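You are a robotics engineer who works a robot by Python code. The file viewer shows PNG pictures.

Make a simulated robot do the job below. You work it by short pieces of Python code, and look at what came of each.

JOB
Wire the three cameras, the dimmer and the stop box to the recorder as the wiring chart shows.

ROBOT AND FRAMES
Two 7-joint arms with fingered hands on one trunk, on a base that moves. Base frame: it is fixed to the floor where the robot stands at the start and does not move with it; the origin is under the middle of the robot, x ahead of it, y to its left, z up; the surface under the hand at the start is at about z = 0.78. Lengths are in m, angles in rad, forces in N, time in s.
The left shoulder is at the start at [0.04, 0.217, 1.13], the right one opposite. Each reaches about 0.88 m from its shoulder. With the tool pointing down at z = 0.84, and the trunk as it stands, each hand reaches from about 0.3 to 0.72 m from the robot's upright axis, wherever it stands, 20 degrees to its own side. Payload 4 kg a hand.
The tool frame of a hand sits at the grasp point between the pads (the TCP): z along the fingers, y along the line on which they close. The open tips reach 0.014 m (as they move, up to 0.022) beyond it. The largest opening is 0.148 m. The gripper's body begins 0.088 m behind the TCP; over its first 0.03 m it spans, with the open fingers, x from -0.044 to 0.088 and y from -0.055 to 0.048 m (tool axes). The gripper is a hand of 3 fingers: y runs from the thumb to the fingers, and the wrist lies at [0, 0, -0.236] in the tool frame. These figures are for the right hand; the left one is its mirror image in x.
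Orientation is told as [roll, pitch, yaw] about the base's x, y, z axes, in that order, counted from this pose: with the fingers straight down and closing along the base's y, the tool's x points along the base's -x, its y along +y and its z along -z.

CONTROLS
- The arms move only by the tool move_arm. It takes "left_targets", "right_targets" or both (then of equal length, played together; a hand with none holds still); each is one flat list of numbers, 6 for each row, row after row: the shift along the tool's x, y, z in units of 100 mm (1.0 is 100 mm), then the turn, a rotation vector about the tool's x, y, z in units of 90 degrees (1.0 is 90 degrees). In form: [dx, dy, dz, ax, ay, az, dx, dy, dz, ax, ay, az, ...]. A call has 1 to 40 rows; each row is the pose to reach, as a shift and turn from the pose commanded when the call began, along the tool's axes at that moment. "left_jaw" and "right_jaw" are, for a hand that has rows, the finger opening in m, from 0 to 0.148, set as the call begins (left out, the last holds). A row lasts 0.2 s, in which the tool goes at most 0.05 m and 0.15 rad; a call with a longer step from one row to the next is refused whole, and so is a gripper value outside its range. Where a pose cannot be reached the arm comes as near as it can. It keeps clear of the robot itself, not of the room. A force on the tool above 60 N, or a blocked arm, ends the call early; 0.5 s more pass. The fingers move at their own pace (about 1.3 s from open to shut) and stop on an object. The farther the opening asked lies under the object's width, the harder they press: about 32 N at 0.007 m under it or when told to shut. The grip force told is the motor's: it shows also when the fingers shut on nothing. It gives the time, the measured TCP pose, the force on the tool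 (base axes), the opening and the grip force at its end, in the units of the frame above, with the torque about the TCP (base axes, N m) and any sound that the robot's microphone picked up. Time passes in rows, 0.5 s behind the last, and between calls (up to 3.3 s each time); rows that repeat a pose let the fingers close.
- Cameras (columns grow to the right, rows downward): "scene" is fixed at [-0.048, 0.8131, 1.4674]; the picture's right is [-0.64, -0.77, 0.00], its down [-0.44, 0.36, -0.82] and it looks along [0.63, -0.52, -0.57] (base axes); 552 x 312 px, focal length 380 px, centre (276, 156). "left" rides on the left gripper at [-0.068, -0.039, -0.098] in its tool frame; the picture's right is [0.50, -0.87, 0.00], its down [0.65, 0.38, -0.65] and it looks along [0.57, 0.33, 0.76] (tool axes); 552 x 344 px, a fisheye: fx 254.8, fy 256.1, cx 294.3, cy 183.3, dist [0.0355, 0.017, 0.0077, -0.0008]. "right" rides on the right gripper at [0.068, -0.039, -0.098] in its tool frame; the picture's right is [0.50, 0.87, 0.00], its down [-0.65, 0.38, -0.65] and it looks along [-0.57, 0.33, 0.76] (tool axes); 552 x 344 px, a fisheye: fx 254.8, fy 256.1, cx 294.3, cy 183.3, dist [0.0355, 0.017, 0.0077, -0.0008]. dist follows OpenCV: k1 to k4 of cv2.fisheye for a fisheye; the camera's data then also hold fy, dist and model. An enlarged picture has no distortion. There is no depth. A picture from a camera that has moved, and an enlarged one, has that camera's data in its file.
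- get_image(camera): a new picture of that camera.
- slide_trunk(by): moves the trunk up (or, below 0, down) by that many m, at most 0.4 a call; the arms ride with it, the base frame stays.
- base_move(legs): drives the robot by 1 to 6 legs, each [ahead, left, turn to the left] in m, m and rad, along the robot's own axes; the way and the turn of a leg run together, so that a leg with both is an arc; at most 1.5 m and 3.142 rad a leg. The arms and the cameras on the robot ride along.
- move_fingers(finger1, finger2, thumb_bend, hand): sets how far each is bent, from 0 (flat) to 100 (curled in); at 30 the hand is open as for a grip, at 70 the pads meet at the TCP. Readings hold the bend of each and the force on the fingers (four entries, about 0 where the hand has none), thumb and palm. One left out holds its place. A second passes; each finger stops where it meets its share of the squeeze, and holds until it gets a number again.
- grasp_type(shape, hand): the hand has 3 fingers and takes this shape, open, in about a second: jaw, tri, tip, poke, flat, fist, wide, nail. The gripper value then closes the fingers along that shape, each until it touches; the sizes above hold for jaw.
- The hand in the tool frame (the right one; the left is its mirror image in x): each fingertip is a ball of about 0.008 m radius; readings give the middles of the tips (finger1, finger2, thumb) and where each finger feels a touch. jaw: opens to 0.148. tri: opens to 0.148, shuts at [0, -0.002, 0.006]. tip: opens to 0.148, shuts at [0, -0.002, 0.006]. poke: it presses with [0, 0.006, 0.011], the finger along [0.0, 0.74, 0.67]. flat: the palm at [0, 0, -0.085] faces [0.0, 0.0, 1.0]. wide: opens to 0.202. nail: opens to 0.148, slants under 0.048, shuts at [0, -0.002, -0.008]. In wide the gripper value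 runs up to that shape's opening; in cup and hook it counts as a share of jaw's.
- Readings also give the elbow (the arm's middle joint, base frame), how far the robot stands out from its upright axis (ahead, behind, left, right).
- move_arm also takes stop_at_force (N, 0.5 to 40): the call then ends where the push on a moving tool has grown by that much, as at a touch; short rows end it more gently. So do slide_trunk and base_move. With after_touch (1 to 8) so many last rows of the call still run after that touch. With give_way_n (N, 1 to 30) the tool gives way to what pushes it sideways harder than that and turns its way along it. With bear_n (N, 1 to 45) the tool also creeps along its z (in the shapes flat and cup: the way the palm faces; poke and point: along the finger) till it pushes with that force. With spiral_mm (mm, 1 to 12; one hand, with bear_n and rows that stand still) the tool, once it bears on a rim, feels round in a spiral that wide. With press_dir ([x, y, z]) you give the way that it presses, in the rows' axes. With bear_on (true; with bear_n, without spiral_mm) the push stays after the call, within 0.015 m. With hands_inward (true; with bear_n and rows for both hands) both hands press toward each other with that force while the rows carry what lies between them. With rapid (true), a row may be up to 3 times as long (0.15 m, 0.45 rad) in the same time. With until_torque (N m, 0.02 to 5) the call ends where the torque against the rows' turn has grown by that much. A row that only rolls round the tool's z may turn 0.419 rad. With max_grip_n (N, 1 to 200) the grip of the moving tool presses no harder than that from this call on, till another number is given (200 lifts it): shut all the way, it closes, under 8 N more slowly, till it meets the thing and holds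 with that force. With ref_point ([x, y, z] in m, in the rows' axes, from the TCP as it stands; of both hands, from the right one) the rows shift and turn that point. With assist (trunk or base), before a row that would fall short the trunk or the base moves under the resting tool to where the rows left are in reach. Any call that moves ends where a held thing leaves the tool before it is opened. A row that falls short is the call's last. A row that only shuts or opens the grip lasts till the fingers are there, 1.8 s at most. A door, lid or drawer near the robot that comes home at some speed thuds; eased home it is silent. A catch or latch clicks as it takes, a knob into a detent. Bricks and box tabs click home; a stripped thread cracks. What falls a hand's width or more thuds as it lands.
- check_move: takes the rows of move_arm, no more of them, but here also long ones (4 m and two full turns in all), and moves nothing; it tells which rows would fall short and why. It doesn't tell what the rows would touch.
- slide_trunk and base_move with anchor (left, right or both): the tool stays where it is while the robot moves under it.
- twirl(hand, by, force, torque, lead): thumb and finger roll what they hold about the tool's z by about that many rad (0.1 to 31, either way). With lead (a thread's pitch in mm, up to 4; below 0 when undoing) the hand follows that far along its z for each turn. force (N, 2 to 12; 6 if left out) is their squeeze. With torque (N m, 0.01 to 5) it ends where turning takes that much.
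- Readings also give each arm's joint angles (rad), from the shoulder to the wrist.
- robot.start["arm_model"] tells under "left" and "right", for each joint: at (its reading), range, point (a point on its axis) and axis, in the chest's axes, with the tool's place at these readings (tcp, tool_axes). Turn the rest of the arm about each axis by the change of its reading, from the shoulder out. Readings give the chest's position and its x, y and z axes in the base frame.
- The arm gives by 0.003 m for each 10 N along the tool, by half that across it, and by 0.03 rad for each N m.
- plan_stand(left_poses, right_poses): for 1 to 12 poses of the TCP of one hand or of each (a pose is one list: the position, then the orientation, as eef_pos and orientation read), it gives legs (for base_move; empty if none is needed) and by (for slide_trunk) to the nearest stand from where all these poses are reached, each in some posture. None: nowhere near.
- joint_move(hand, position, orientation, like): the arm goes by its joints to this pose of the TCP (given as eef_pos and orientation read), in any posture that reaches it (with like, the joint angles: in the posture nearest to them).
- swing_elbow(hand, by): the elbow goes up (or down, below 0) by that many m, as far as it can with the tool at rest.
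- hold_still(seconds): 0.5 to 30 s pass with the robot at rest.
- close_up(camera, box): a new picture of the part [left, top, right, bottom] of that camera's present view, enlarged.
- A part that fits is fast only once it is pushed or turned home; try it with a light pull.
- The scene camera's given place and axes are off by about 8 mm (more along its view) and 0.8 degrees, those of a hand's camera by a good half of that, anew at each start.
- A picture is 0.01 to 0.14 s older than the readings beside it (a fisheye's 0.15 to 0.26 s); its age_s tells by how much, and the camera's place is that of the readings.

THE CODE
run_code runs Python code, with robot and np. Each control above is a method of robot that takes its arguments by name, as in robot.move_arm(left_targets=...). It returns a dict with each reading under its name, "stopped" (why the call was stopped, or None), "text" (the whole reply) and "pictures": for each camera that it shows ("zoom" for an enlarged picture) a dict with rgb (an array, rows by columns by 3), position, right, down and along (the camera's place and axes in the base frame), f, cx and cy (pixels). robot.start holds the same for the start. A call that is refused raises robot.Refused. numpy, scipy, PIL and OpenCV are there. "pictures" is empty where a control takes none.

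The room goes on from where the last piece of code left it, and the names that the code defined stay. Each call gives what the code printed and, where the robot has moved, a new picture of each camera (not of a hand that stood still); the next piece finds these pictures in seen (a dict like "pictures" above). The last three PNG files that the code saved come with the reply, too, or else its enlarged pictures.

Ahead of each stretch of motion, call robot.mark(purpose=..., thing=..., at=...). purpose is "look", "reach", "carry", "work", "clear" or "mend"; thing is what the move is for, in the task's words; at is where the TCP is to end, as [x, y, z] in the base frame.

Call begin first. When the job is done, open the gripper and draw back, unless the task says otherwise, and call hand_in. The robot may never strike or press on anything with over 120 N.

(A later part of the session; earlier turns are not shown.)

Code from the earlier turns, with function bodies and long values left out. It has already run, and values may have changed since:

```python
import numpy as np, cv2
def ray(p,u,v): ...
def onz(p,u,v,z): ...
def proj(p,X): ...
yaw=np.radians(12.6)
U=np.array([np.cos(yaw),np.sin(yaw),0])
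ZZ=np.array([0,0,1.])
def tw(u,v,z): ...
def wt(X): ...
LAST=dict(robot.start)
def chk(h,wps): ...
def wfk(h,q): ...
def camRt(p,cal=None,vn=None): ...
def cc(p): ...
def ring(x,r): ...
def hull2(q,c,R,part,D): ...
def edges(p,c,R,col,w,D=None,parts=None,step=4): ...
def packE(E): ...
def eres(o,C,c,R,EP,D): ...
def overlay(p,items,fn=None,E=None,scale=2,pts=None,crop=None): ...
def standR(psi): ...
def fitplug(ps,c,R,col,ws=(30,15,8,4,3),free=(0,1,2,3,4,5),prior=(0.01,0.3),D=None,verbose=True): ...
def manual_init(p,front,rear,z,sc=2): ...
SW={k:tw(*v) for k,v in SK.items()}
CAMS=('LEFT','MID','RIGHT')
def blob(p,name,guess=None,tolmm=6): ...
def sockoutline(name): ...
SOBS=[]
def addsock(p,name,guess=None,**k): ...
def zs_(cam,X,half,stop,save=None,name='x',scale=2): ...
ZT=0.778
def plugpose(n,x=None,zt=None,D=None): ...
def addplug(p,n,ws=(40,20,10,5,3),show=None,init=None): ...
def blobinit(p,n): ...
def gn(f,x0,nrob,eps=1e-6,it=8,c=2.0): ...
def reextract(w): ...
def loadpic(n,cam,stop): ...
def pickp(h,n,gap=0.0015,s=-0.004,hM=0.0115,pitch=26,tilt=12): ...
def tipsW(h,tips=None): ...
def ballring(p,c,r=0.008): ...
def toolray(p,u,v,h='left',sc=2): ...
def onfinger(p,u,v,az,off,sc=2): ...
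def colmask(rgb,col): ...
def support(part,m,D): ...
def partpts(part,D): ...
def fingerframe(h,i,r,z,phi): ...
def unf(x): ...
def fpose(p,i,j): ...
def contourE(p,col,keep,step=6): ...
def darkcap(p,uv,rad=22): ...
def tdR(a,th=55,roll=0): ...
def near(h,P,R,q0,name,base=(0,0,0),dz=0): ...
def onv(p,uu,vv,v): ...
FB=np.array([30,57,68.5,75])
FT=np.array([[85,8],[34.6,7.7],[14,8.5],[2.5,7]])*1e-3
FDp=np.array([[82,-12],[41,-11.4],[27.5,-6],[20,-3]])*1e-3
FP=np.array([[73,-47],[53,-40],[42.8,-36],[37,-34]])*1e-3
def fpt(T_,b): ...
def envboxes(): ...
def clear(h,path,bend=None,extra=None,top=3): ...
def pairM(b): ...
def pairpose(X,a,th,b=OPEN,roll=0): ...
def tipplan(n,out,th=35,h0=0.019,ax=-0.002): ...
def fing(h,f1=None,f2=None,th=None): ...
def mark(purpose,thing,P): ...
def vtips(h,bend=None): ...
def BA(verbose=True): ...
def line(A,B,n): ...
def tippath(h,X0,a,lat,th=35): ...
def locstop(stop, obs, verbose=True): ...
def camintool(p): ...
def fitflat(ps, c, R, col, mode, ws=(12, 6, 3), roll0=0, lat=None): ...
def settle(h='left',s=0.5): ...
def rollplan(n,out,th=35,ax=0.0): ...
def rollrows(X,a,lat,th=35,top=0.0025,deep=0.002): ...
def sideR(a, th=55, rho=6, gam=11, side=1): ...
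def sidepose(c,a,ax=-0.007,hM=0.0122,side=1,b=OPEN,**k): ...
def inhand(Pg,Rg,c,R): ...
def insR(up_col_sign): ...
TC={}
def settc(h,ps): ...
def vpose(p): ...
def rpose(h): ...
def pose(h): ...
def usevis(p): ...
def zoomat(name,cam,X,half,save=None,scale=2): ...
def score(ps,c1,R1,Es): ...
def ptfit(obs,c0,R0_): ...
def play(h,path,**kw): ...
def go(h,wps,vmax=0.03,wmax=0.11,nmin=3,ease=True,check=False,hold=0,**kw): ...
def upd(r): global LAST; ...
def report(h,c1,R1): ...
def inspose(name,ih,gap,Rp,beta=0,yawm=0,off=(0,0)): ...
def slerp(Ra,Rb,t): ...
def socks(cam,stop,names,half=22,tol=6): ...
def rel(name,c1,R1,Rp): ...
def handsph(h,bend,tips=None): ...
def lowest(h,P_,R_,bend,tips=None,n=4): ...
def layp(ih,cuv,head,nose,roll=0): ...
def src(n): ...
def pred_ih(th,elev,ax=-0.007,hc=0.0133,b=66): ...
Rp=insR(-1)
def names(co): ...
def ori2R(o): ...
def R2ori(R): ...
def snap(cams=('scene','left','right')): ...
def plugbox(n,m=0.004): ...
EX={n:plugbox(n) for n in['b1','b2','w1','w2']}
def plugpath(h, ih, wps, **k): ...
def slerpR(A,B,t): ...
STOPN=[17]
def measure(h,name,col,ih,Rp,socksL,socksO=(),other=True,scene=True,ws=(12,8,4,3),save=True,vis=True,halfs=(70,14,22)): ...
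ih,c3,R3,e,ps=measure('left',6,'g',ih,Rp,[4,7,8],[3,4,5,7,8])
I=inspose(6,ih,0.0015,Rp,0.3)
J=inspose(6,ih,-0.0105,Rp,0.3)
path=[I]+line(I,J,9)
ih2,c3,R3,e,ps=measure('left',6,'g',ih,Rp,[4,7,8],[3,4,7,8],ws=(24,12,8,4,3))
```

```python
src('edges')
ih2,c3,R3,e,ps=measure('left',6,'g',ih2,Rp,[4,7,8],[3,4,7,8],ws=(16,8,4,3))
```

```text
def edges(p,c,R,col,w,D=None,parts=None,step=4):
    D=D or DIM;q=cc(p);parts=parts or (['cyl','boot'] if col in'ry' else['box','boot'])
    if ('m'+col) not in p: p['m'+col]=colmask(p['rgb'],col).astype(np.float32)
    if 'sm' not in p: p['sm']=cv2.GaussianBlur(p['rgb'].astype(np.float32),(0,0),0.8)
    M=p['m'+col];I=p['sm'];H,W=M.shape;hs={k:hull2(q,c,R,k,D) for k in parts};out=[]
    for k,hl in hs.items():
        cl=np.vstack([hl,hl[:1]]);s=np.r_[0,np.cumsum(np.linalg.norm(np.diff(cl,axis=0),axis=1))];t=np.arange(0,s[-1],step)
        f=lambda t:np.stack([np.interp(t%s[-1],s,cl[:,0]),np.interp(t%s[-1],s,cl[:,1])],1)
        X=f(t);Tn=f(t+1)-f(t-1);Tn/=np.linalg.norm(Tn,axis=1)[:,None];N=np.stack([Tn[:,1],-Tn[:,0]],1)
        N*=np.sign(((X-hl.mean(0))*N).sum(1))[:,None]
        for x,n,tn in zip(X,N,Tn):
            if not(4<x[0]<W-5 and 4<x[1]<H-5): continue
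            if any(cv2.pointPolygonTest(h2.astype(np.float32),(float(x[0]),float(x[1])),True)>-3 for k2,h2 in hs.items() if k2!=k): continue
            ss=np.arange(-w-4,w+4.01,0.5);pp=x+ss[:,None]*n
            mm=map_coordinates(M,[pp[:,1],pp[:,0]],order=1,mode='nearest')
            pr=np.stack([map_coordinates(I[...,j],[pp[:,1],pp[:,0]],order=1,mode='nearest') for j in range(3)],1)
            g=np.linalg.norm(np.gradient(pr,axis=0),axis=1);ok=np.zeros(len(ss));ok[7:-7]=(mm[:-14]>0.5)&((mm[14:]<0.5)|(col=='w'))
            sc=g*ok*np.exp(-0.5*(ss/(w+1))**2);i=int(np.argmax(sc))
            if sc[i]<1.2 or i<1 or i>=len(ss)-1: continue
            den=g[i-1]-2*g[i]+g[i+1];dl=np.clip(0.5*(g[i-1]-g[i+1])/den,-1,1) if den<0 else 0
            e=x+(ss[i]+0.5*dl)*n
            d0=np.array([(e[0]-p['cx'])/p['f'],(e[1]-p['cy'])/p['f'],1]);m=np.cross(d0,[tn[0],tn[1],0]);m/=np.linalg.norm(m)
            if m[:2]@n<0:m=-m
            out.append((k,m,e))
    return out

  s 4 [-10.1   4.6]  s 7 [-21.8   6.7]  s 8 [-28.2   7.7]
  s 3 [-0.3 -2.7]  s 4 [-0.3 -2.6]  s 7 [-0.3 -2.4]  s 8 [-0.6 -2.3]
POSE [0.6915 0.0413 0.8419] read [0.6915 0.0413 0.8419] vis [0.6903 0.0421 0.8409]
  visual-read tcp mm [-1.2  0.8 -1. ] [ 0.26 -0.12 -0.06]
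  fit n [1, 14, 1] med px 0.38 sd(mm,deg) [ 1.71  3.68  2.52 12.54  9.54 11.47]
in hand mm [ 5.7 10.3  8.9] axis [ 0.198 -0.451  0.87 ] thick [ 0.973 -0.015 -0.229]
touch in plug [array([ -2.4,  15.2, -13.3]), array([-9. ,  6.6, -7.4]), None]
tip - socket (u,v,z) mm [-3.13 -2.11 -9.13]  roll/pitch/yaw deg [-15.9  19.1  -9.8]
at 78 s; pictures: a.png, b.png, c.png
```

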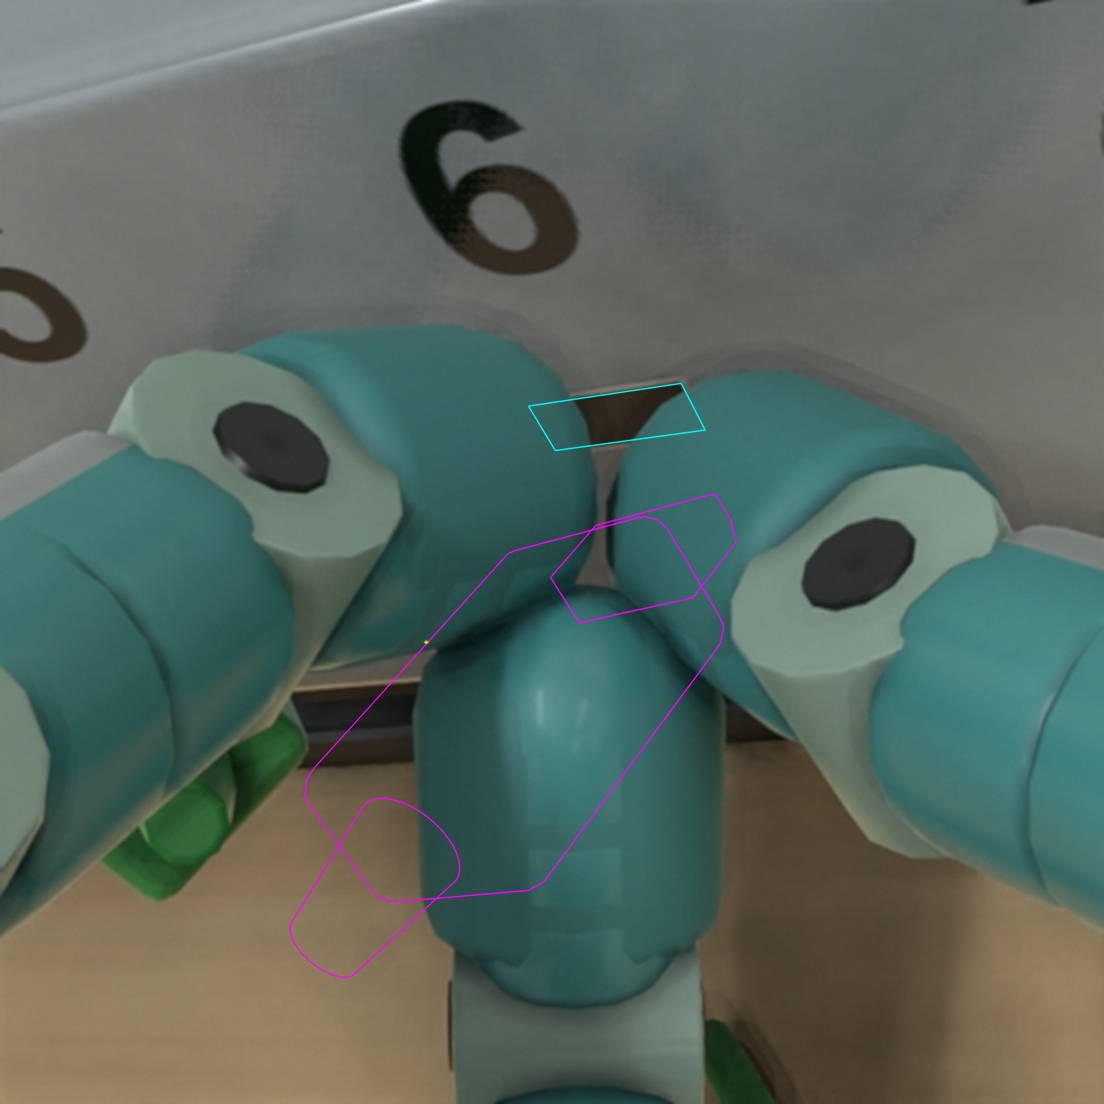

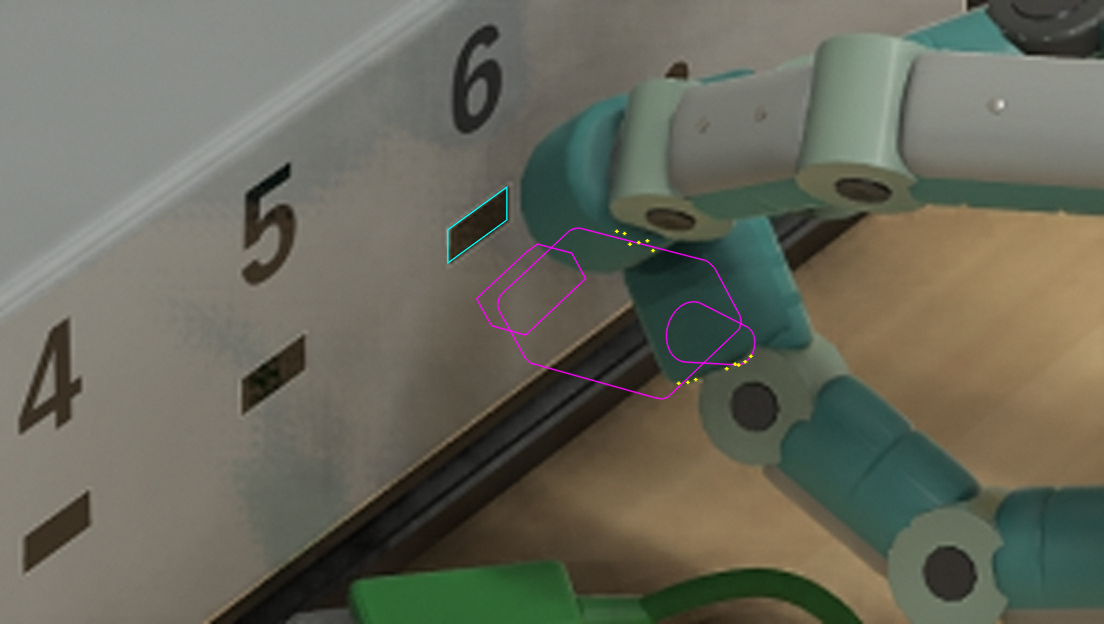

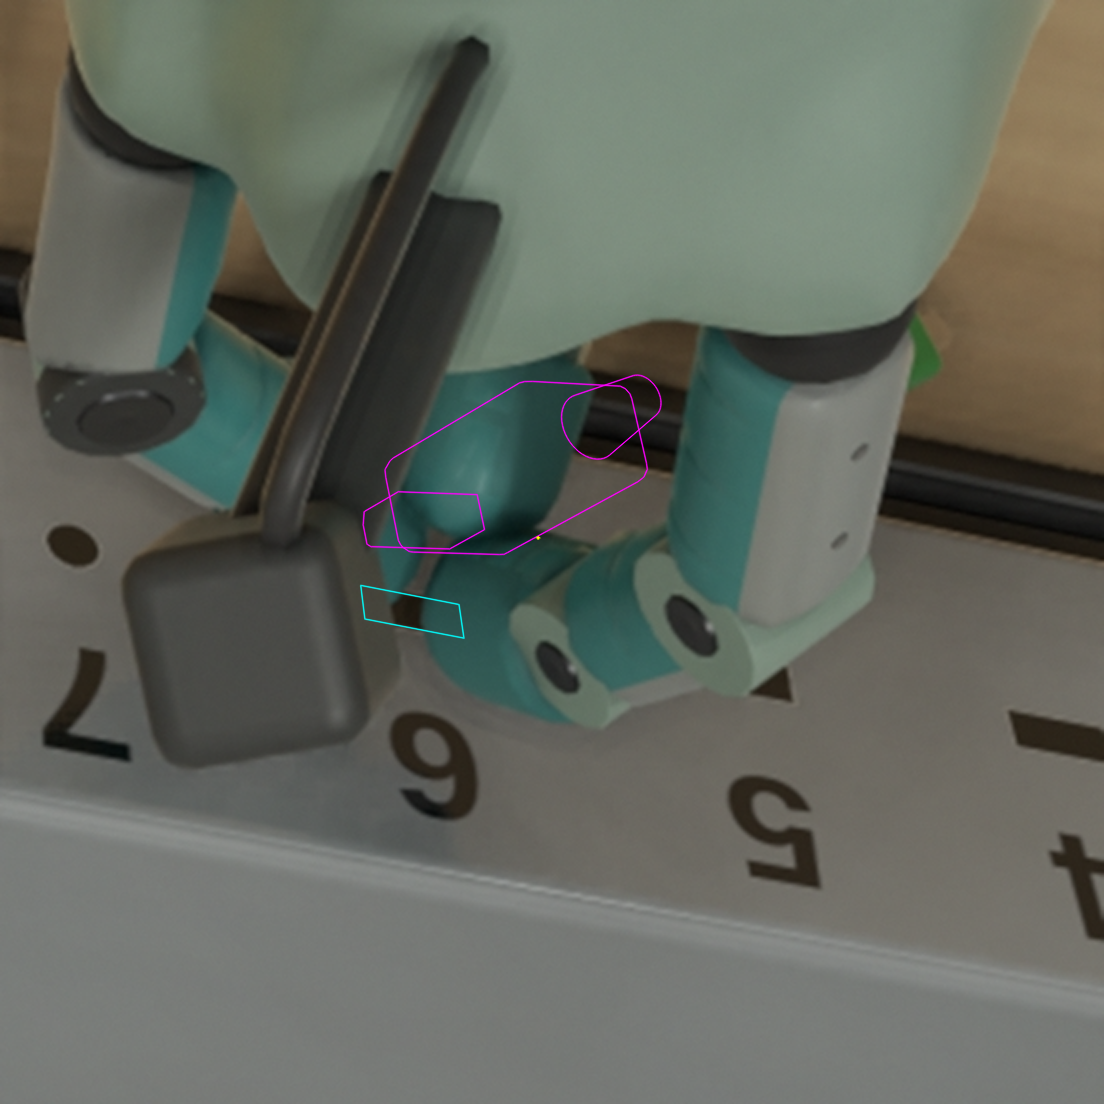

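```python
X=tw(0.685,0.085,ZT+0.008)
s=zs_('scene',X,25,'S',name='s',save='b');l=zs_('left',X,60,'L'+str(STOPN[0]),name='l',save='a');rr=zs_('right',X,30,'R'+str(STOPN[0]),name='r',save='c')
```

```text
at 78 s; pictures: b.png, a.png, c.png
```

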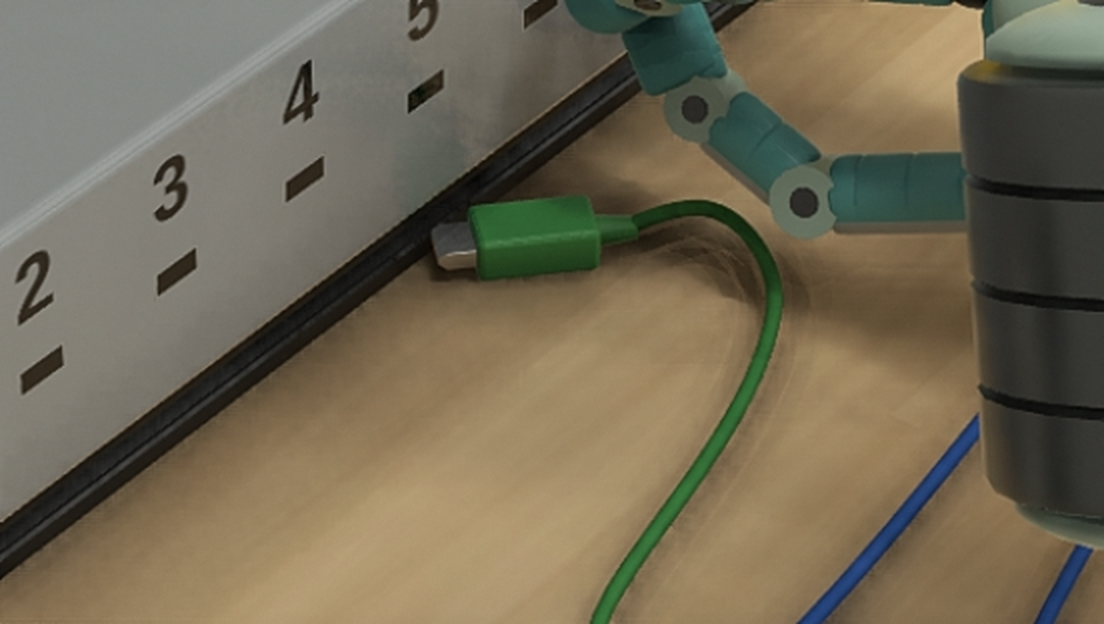

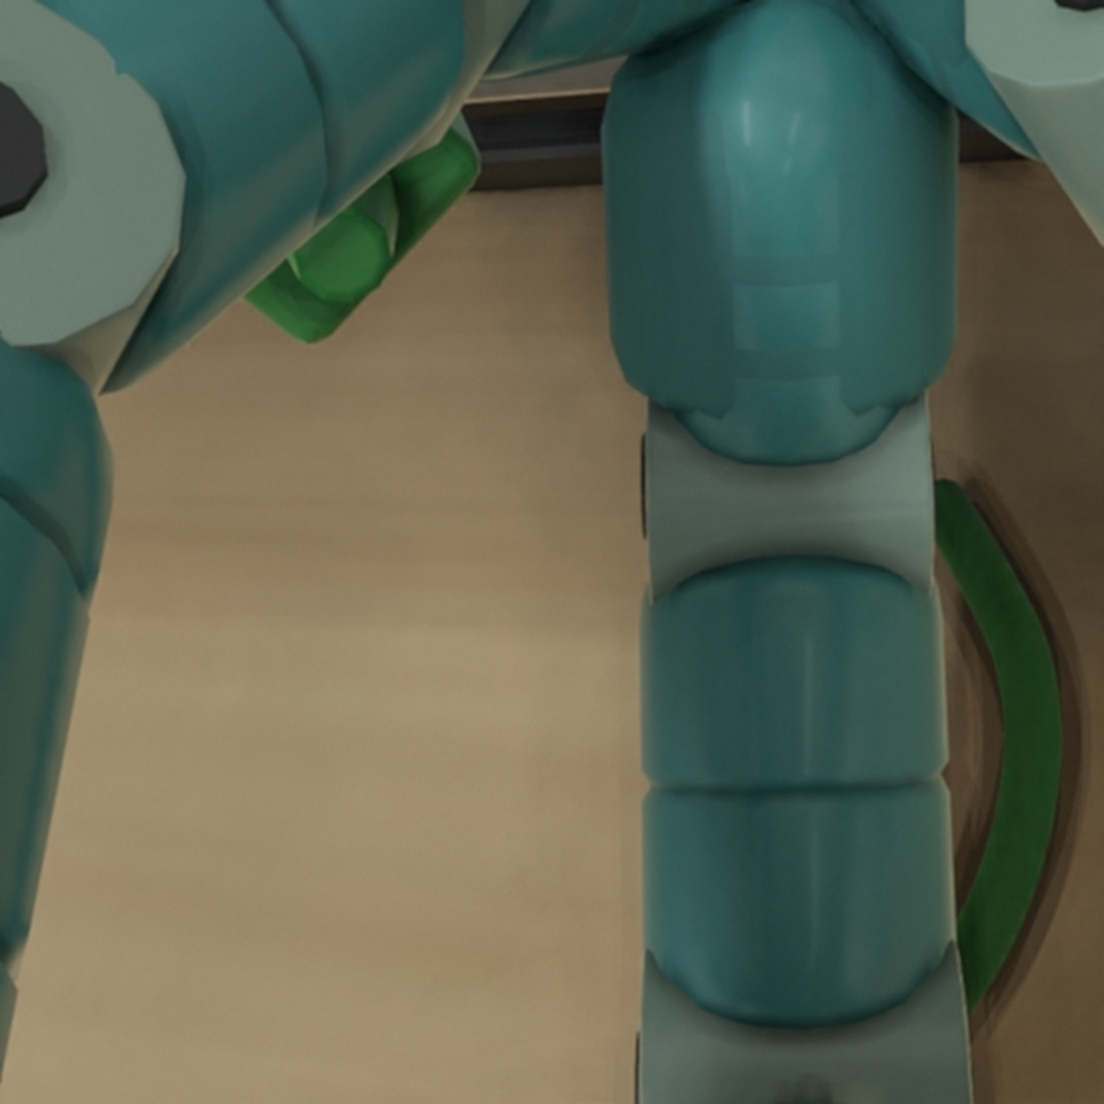

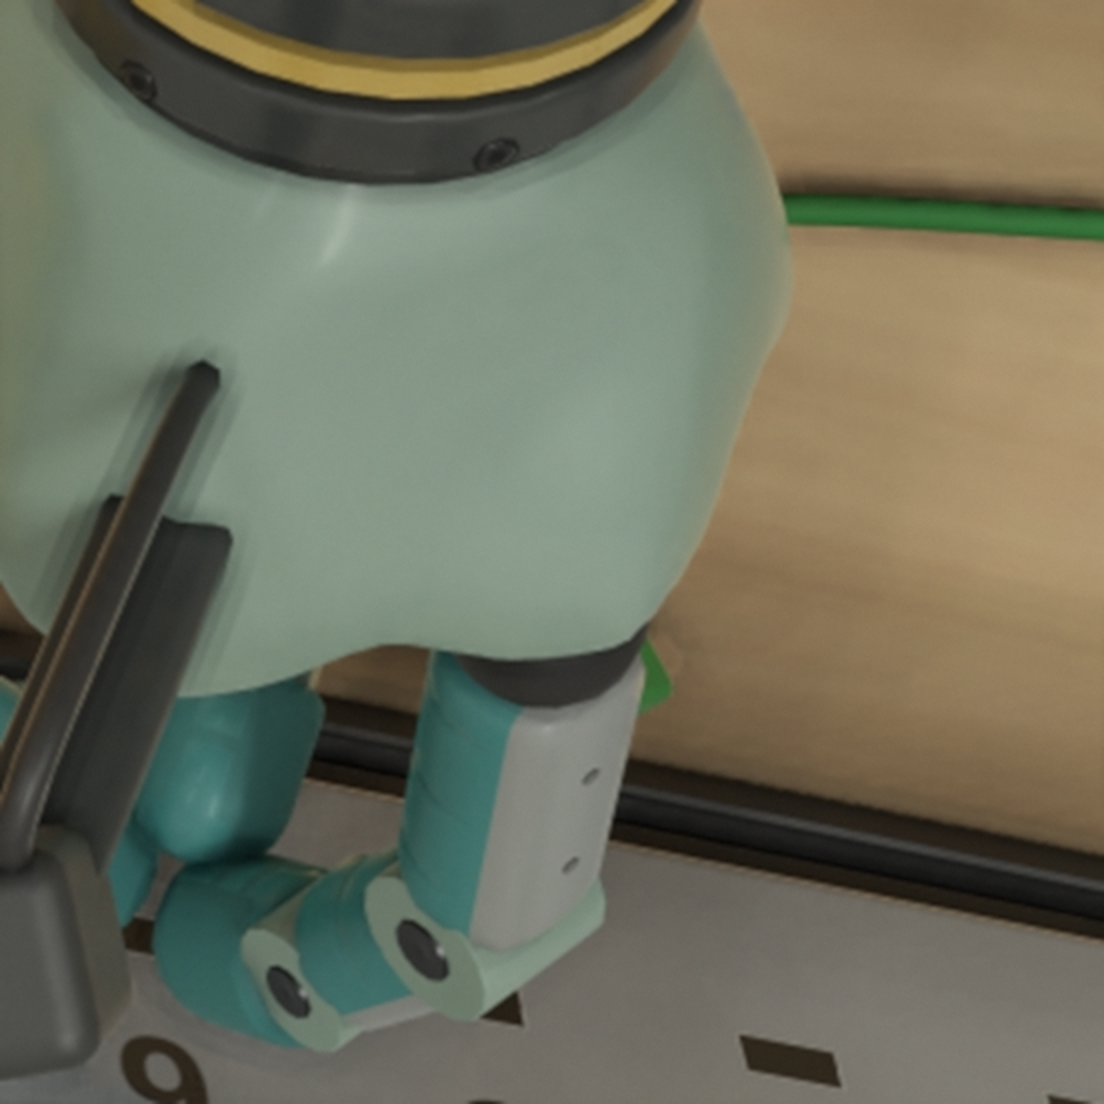

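```python
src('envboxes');print({k:(np.round(v[0],3),np.round(v[1],3)) for k,v in envboxes().items()})
s=zs_('scene',X,14,'S',name='s')
c0=onz(cc(s),*proj(cc(s),X)[0],ZT+0.006)
sb=zs_('scene',X,25,'S',name='sb')
c0=onz(cc(sb),535/2,235/2,ZT+0.006);print(wt(c0))
c1,R1,Es=fitflat([s,l,rr],c0,standR(yaw+np.radians(47)),'g','flat',ws=(16,8,4))
overlay(l,[(c1,R1,'g')],'a',Es[1]);overlay(s,[(c1,R1,'g')],'b',Es[0]);overlay(rr,[(c1,R1,'g')],'c',Es[2])
print(FT)
```

```text
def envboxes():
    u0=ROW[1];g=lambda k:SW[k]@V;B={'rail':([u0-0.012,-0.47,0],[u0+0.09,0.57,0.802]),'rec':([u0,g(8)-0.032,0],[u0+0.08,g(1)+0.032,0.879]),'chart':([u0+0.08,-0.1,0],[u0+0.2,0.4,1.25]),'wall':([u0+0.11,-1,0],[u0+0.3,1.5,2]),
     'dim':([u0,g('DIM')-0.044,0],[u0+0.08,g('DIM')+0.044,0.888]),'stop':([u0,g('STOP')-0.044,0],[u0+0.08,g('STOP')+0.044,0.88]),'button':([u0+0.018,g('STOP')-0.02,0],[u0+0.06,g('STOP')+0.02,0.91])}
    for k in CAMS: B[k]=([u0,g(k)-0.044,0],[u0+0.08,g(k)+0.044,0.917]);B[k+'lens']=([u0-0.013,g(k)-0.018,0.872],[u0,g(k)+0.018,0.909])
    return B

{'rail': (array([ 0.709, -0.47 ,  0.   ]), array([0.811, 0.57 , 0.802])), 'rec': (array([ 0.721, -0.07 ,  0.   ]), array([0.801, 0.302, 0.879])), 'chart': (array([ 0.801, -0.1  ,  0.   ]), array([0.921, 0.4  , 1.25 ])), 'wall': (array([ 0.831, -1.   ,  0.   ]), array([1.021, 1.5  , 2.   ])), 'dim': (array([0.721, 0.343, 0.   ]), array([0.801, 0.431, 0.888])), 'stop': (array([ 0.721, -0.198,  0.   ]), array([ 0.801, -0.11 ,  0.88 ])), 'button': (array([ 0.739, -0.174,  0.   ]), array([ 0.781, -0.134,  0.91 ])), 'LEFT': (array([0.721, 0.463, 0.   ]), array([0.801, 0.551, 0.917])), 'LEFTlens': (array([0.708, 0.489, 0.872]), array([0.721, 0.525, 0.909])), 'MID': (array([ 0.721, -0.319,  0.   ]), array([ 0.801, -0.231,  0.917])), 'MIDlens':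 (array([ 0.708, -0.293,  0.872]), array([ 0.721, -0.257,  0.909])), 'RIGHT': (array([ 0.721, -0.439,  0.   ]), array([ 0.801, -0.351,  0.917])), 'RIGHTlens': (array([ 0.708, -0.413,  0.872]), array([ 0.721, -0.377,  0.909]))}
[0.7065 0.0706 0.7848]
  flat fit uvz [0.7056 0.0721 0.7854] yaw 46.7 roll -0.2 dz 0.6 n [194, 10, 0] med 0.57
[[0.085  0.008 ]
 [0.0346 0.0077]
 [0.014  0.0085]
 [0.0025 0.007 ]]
at 78 s; pictures: a.png, b.png, c.png
```

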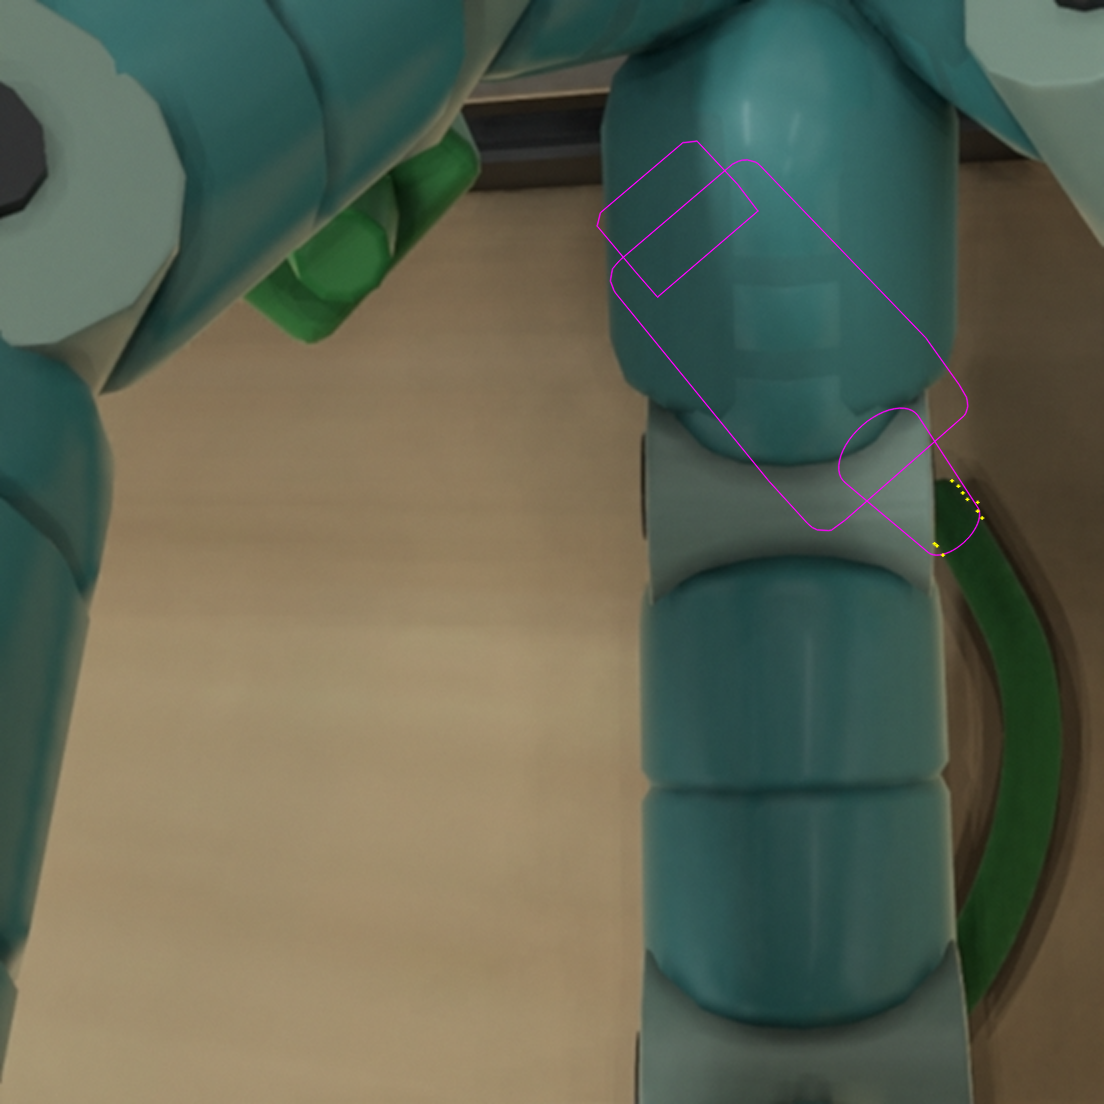

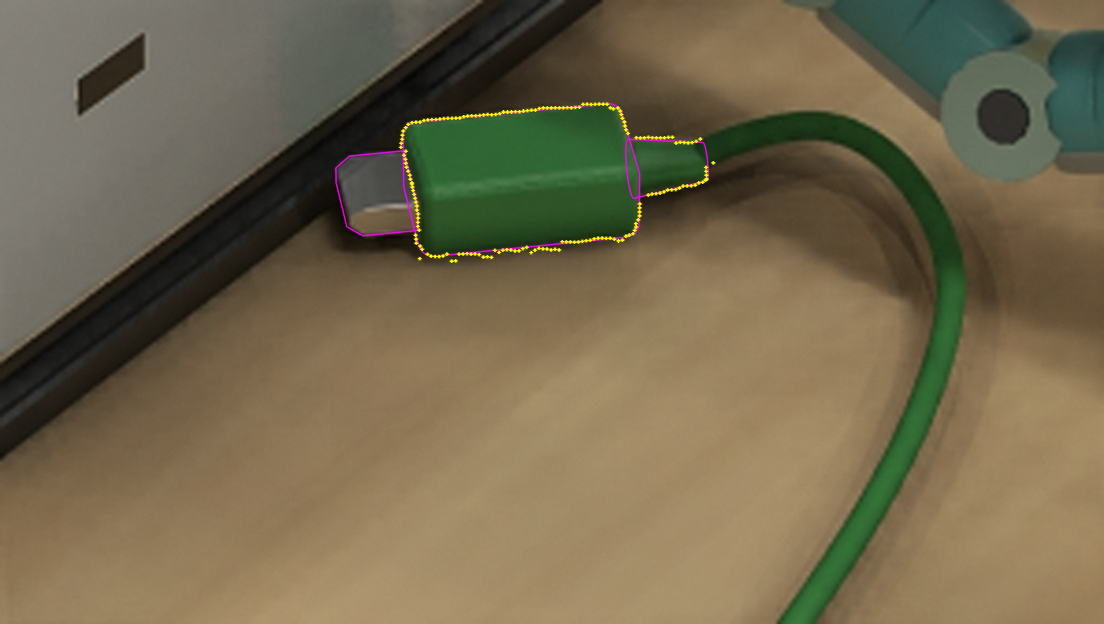

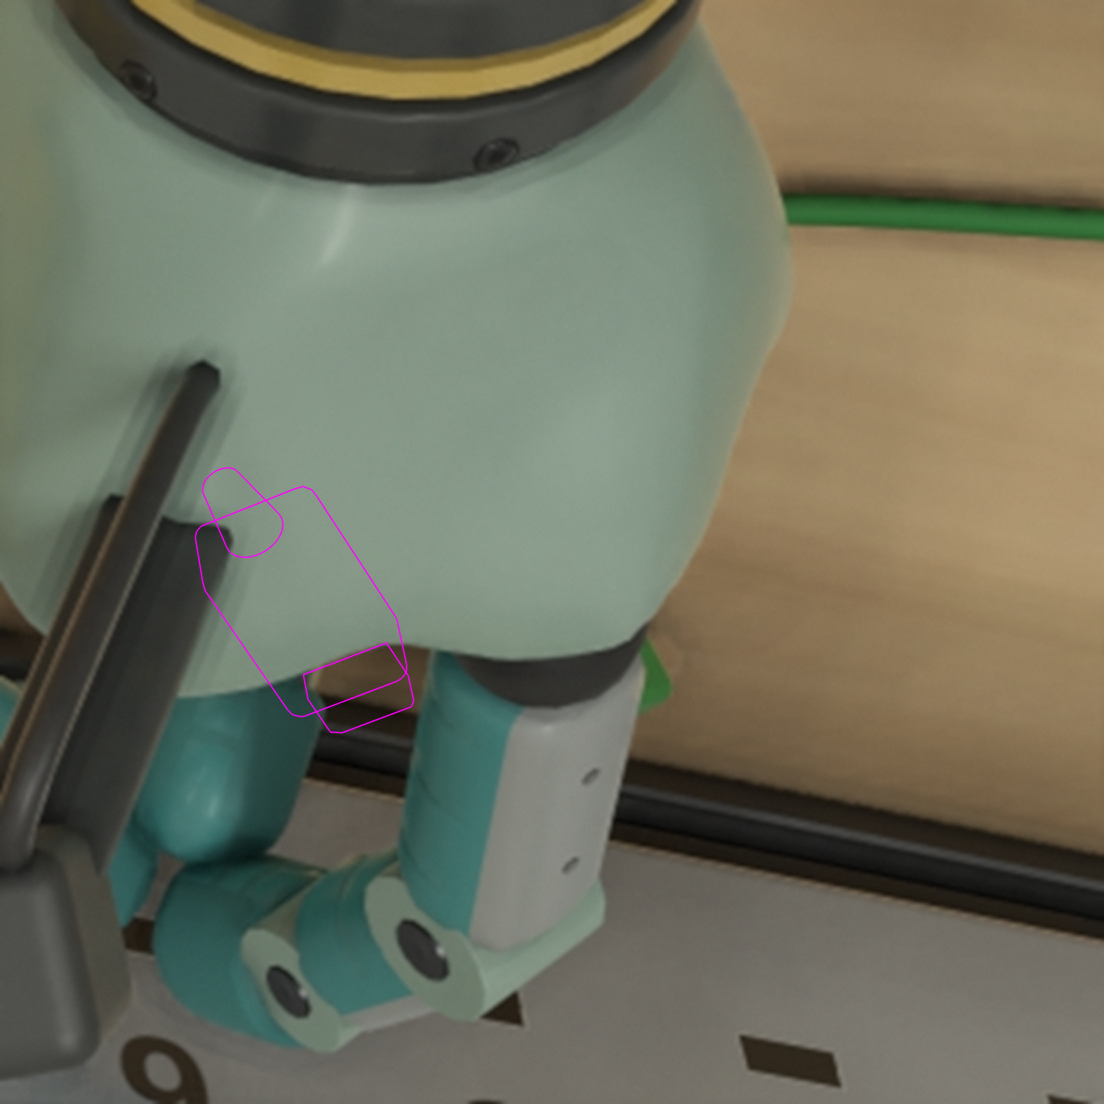

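```python
mark('mend','green lead plug for port 6',tw(0.69,0.065,0.805))
fing('left',62,62,88)
snap()
X=tw(0.70,0.07,ZT+0.008);STOPN[0]+=1
s=zs_('scene',tw(0.69,0.05,0.82),22,'S',name='s',save='b');l=zs_('left',tw(0.68,0.045,0.83),100,'L'+str(STOPN[0]),name='l',save='a');rr=zs_('right',tw(0.68,0.045,0.83),30,'R'+str(STOPN[0]),name='r',save='c')
```

```text
t 79.7 stopped None | uvz [0.6915 0.0413 0.842 ] F(uvz) [ 0.4  0.5 -0.2] T [ 0.01 -0.05 -0.01] w 0.02 gf 0.1
   q [1.215, 0.374, -1.838, 1.576, 0.682, -2.189, -1.827] elb [0.432 0.228 1.001] bend [62.0, 62.0, 93.0] ff [0.0, 0.1, 0.1, 0.0, 0.1, 0.1] tips [[-0.02, 0.0113, 0.0057], [0.0201, 0.0111, 0.0072], [-0.0008, 0.0196, -0.0219]]
at 80 s; pictures: scene, left, b.png, a.png, c.png
```

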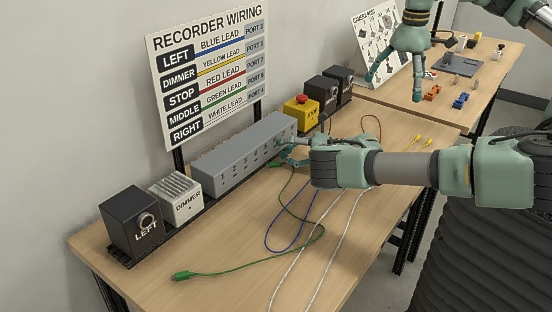

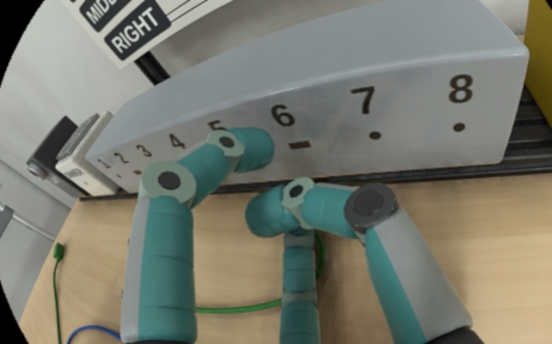

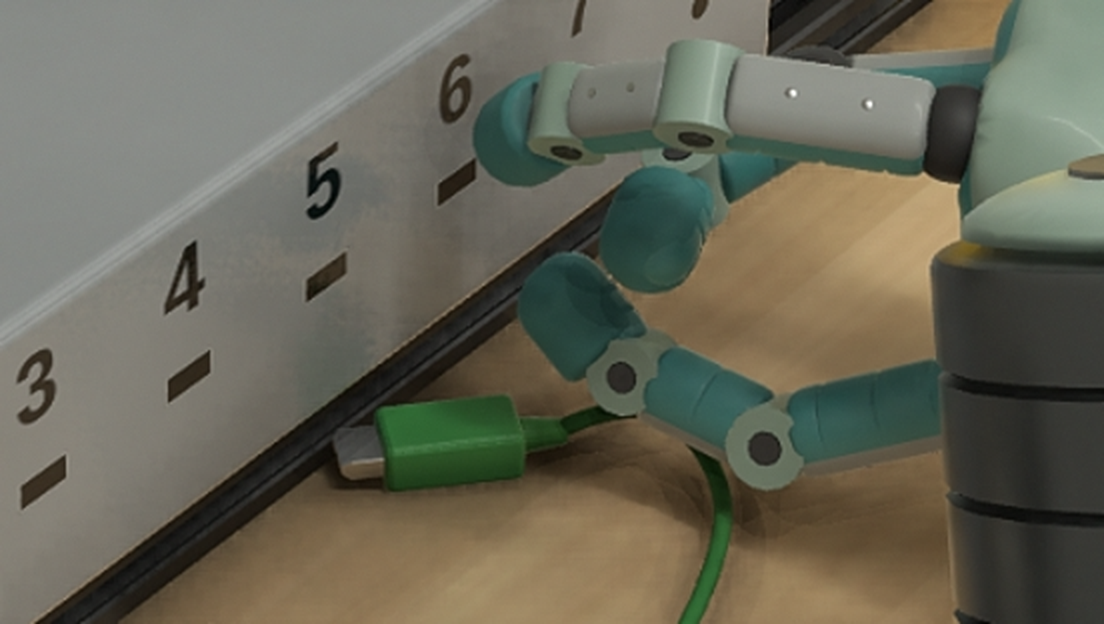

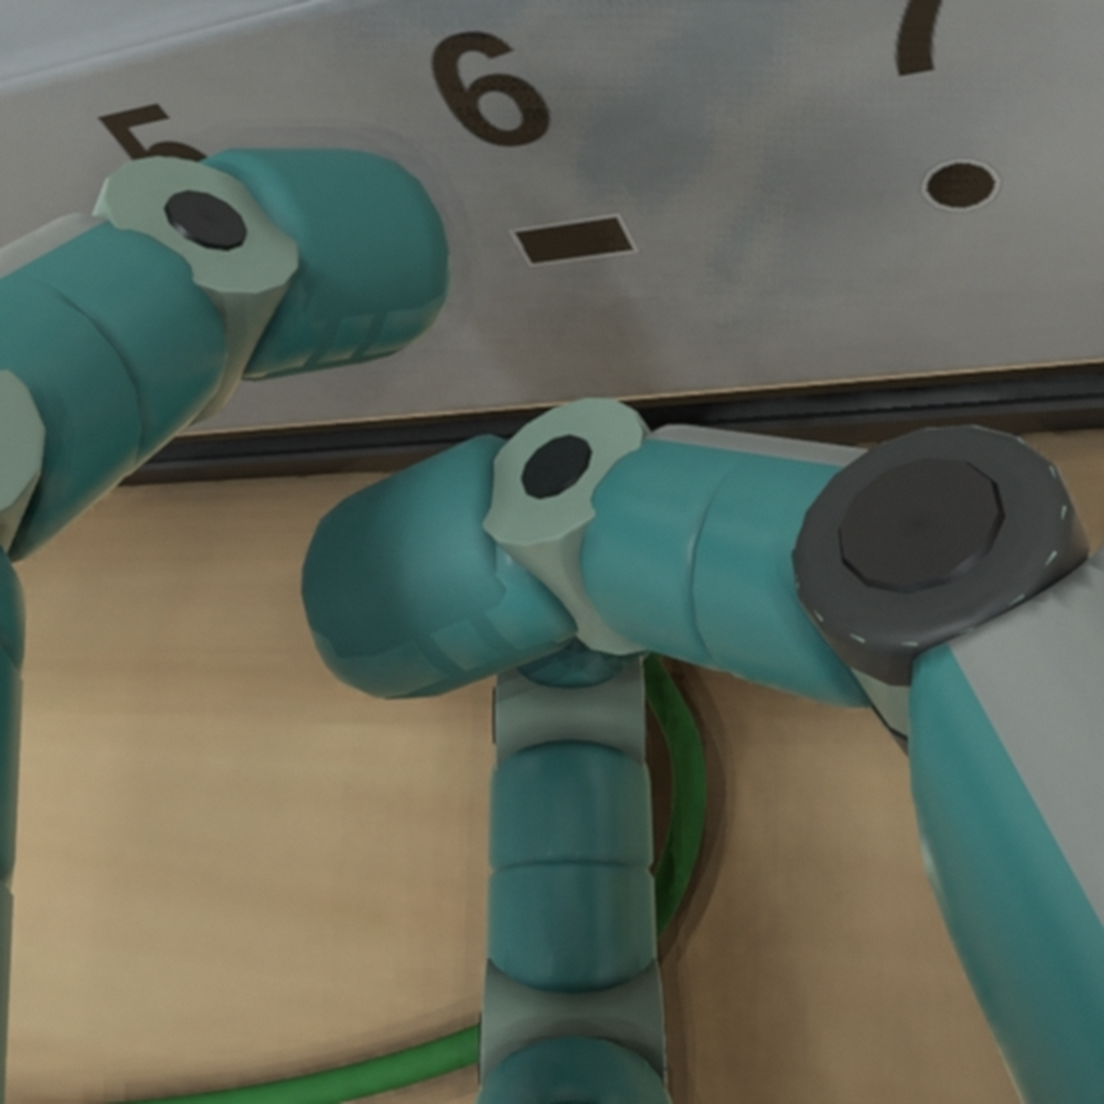

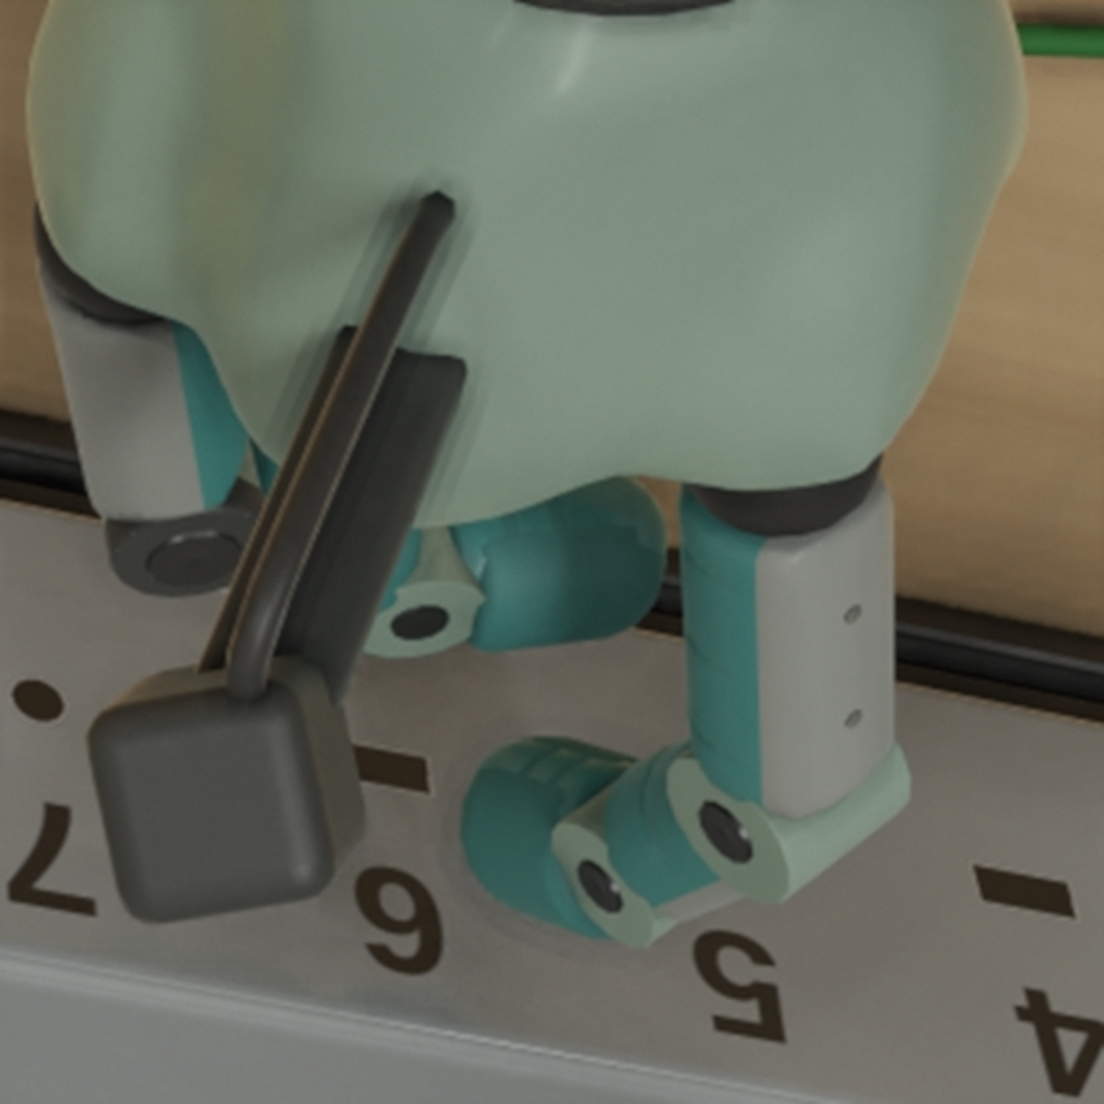

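```python
print(FB,FP,FDp,FT);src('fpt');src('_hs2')
o,C=camRt(l,vn=np.zeros(6));P_,R_=l['tcp']
t,Rc=TC['left'];print(t,(R_.T@(o-P_)))
def toolray(p,u,v,h='left'):
    t,Rc=TC[h];d=Rc@np.array([(u-p['cx'])/p['f'],(v-p['cy'])/p['f'],1]);return t,d/np.linalg.norm(d)
def onx(p,u,v,x_):
    t,d=toolray(p,u/2-.25,v/2-.25);return (t+d*(x_-t[0])/d[0])*1000
for nm,uv,x_ in [('dip',(556,466),-0.0085),('pip',(920,523),-0.0105)]: print(nm,onx(l,*uv,x_))
# f1 at 62 for reference
n1=np.array([-0.5,-0.866,0])
t,d=toolray(l,206/2,220/2);X_=t+d*(0.0085-t@n1)/(d@n1);print('f1 dip',X_@np.array([-.866,.5,0])*1000,X_[2]*1000)
```

```text
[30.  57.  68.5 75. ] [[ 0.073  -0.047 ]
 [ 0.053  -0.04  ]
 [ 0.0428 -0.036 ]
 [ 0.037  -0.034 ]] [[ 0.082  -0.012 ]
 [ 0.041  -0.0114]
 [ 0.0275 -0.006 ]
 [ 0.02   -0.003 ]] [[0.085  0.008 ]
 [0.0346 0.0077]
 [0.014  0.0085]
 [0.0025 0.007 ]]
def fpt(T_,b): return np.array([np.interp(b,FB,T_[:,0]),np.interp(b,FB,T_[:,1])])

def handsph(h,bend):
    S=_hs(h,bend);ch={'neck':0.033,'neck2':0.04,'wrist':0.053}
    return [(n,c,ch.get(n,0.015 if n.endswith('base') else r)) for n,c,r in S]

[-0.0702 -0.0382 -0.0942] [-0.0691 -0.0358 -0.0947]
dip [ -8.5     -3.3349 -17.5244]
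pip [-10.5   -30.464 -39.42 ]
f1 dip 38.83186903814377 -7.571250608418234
at 80 s; pictures: none, as the robot has not moved
```

```python
st='L'+str(STOPN[0]);socks('left',st,[4,6,7,8]);socks('right','R'+str(STOPN[0]),[3,4,5,7,8]);BA(False)
q=cc(l)
for uv in[(180,483),(400,470),(1090,432)]: print('rail foot',wt(onz(q,uv[0]/2,uv[1]/2,ZT)))
def onu(q,u,v,u0):
    o,d=ray(q,u,v);return o+d*(u0-o@U)/(d@U)
for uv in[(200,434),(450,412),(1000,368)]: print('rec lower edge',wt(onu(q,uv[0]/2,uv[1]/2,SW[6]@U)))
q=cc(s)
for uv in[(130,620),(520,325)]: print('rail foot',wt(onz(q,uv[0]/2,uv[1]/2,ZT)))
s=zs_('scene',tw(0.705,0.07,0.785),14,'S',name='s')
c1,R1,Es=fitflat([s],c1,standR(yaw+np.radians(47)),'g','flat',ws=(12,6,3));overlay(s,[(c1,R1,'g')],'b',Es[0])
print(wt(SW[6]),ZT)
usevis(l)
```

```text
s 4 None  s 6 [-10.8   6.7]  s 7 [-17.3   7.7]  s 8 [-23.7   8.8]
  s 3 [-1.  -2.7]  s 4 [-0.8 -2.6]  s 5 [ 8.8 -1.3]  s 7 [-0.6 -2.4]  s 8 [-0.9 -2.5]
rail foot [0.7273 0.157  0.7788]
rail foot [0.7272 0.1076 0.7788]
rail foot [ 0.7267 -0.0024  0.7788]
rec lower edge [0.7206 0.1312 0.8024]
rec lower edge [0.7206 0.0834 0.8028]
rec lower edge [0.7206 0.0063 0.8026]
rail foot [0.726  0.1528 0.7788]
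rail foot [0.7253 0.021  0.7788]
  flat fit uvz [0.7063 0.0713 0.7846] yaw 46.6 roll 0.1 dz -0.1 n [192] med 0.49
[0.7206 0.0503 0.8343] 0.7787620182122597
  visual-read tcp mm [-1.1  0.9 -1.1] [ 0.24  0.06 -0.21]
at 80 s; pictures: b.png
```

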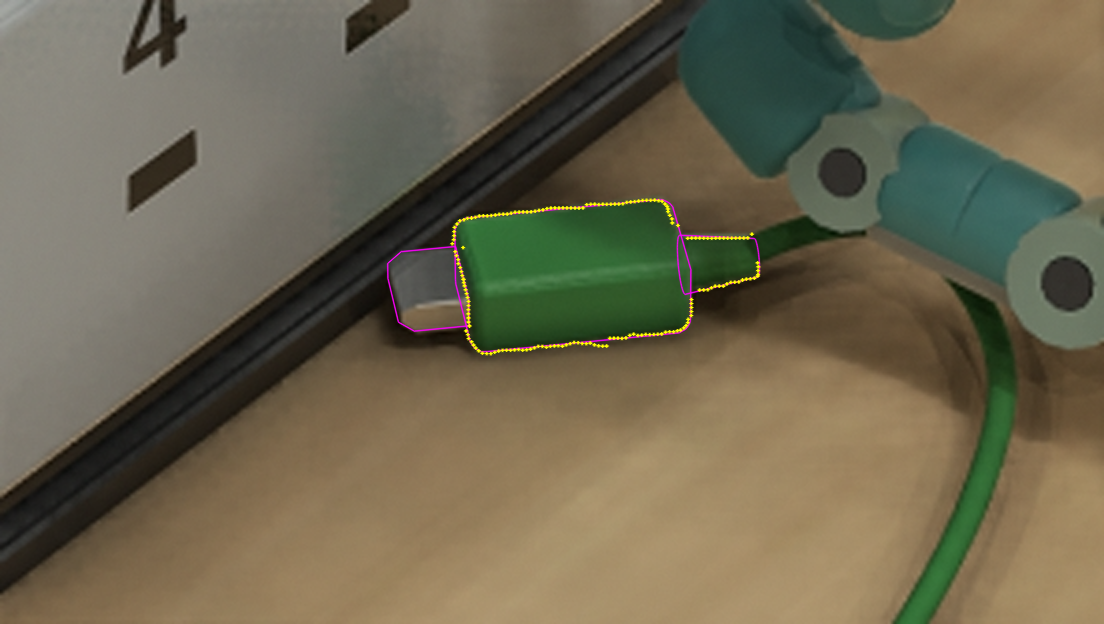

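```python
SOBS[:]=[o for o in SOBS if not(o[0].get('stop')=='R'+str(STOPN[0]) and o[1]==5)];BA(False)
FB=np.array([30,57,68.5,70,76,79,82,85,88.])
FP=np.array([[73,-47],[53,-40],[42.8,-36],[41.5,-35.5],[37.7,-36.5],[35.9,-37.2],[34,-38],[32.3,-38.7],[30.5,-39.4]])*1e-3
FDp=np.array([[82,-12],[41,-11.4],[27.5,-6],[25.8,-5.3],[17.8,-8.4],[14.1,-10.5],[10.5,-12.8],[6.9,-15],[3.3,-17.5]])*1e-3
FT=np.array([[85,8],[34.6,7.7],[14,8.5],[11.4,8.2],[-0.1,-2.6],[-4.4,-6.9],[-8.3,-11.7],[-11.9,-16.3],[-15.6,-21.2]])*1e-3
_env0=envboxes
def envboxes():
    B=_env0();B['rail']=([0.7262,-0.47,0],[0.81,0.57,0.802])
    for k in['rec','dim','stop']+list(CAMS): lo,hi=B[k];B[k]=([0.7204,lo[1],0.8025],hi)
    return B
cg,Rg_=c1.copy(),R1.copy();a=Rg_[:,0].copy();a[2]=0;a/=np.linalg.norm(a)
BND=[63.4,63.4,88]
G=sidepose(cg,a,ax=-0.0075,hM=0.0105,b=63.4,th=62,rho=0,gam=8)
Hh=(G[0]-a*0.020+ZZ*0.010,G[1])
P0,R0_=pose('left')
wps=[((P0+Hh[0])/2-U*0.010+ZZ*0.016,slerpR(R0_,G[1],0.55)),Hh]
path=go('left',wps,wmax=0.125,check=True);clear('left',path,[62,62,88],EX,5)
clear('left',line(Hh,G,5),BND,EX,5);lowest('left',*G,BND,n=12)
qg=near('left',*G,LAST['left_joint angles'],'grasp')
```

```text
16 rows: every row is in reach
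left fingertips at the last pose, as now bent (base frame): [[0.639, 0.221, 0.801], [0.67, 0.197, 0.801], [0.637, 0.186, 0.806]]
   clearance mm: [('table', np.float64(9.4), 'f1tip', 15), ('rec', np.float64(10.2), 'f2tip', 15), ('b1', np.float64(12.8), 'f2base', 3), ('rail', np.float64(15.5), 'f2tip', 15), ('b2', np.float64(25.5), 'body', 0)]
   clearance mm: [('table', np.float64(0.5), 'f1tip', 4), ('rail', np.float64(2.6), 'f2tip', 4), ('rec', np.float64(4.7), 'f2tip', 3), ('b1', np.float64(19.8), 'body', 4), ('b2', np.float64(40.5), 'body', 0)]
   over table mm [(0.5, 'f1tip'), (0.5, 'f2tip'), (1.6, 'f1dist'), (1.6, 'f2dist'), (4.2, 'f1dip'), (4.2, 'f2dip'), (8.5, 'f1mid'), (8.5, 'f2mid'), (9.4, 'f1pip'), (9.4, 'f2pip'), (10.7, 'thtip'), (17.7, 'thdist')]
grasp left [ 0.95  0.2  -1.16  1.22  0.63 -2.22 -0.69] elb [0.4  0.18 0.93] m 0.60
at 80 s; pictures: scene
```

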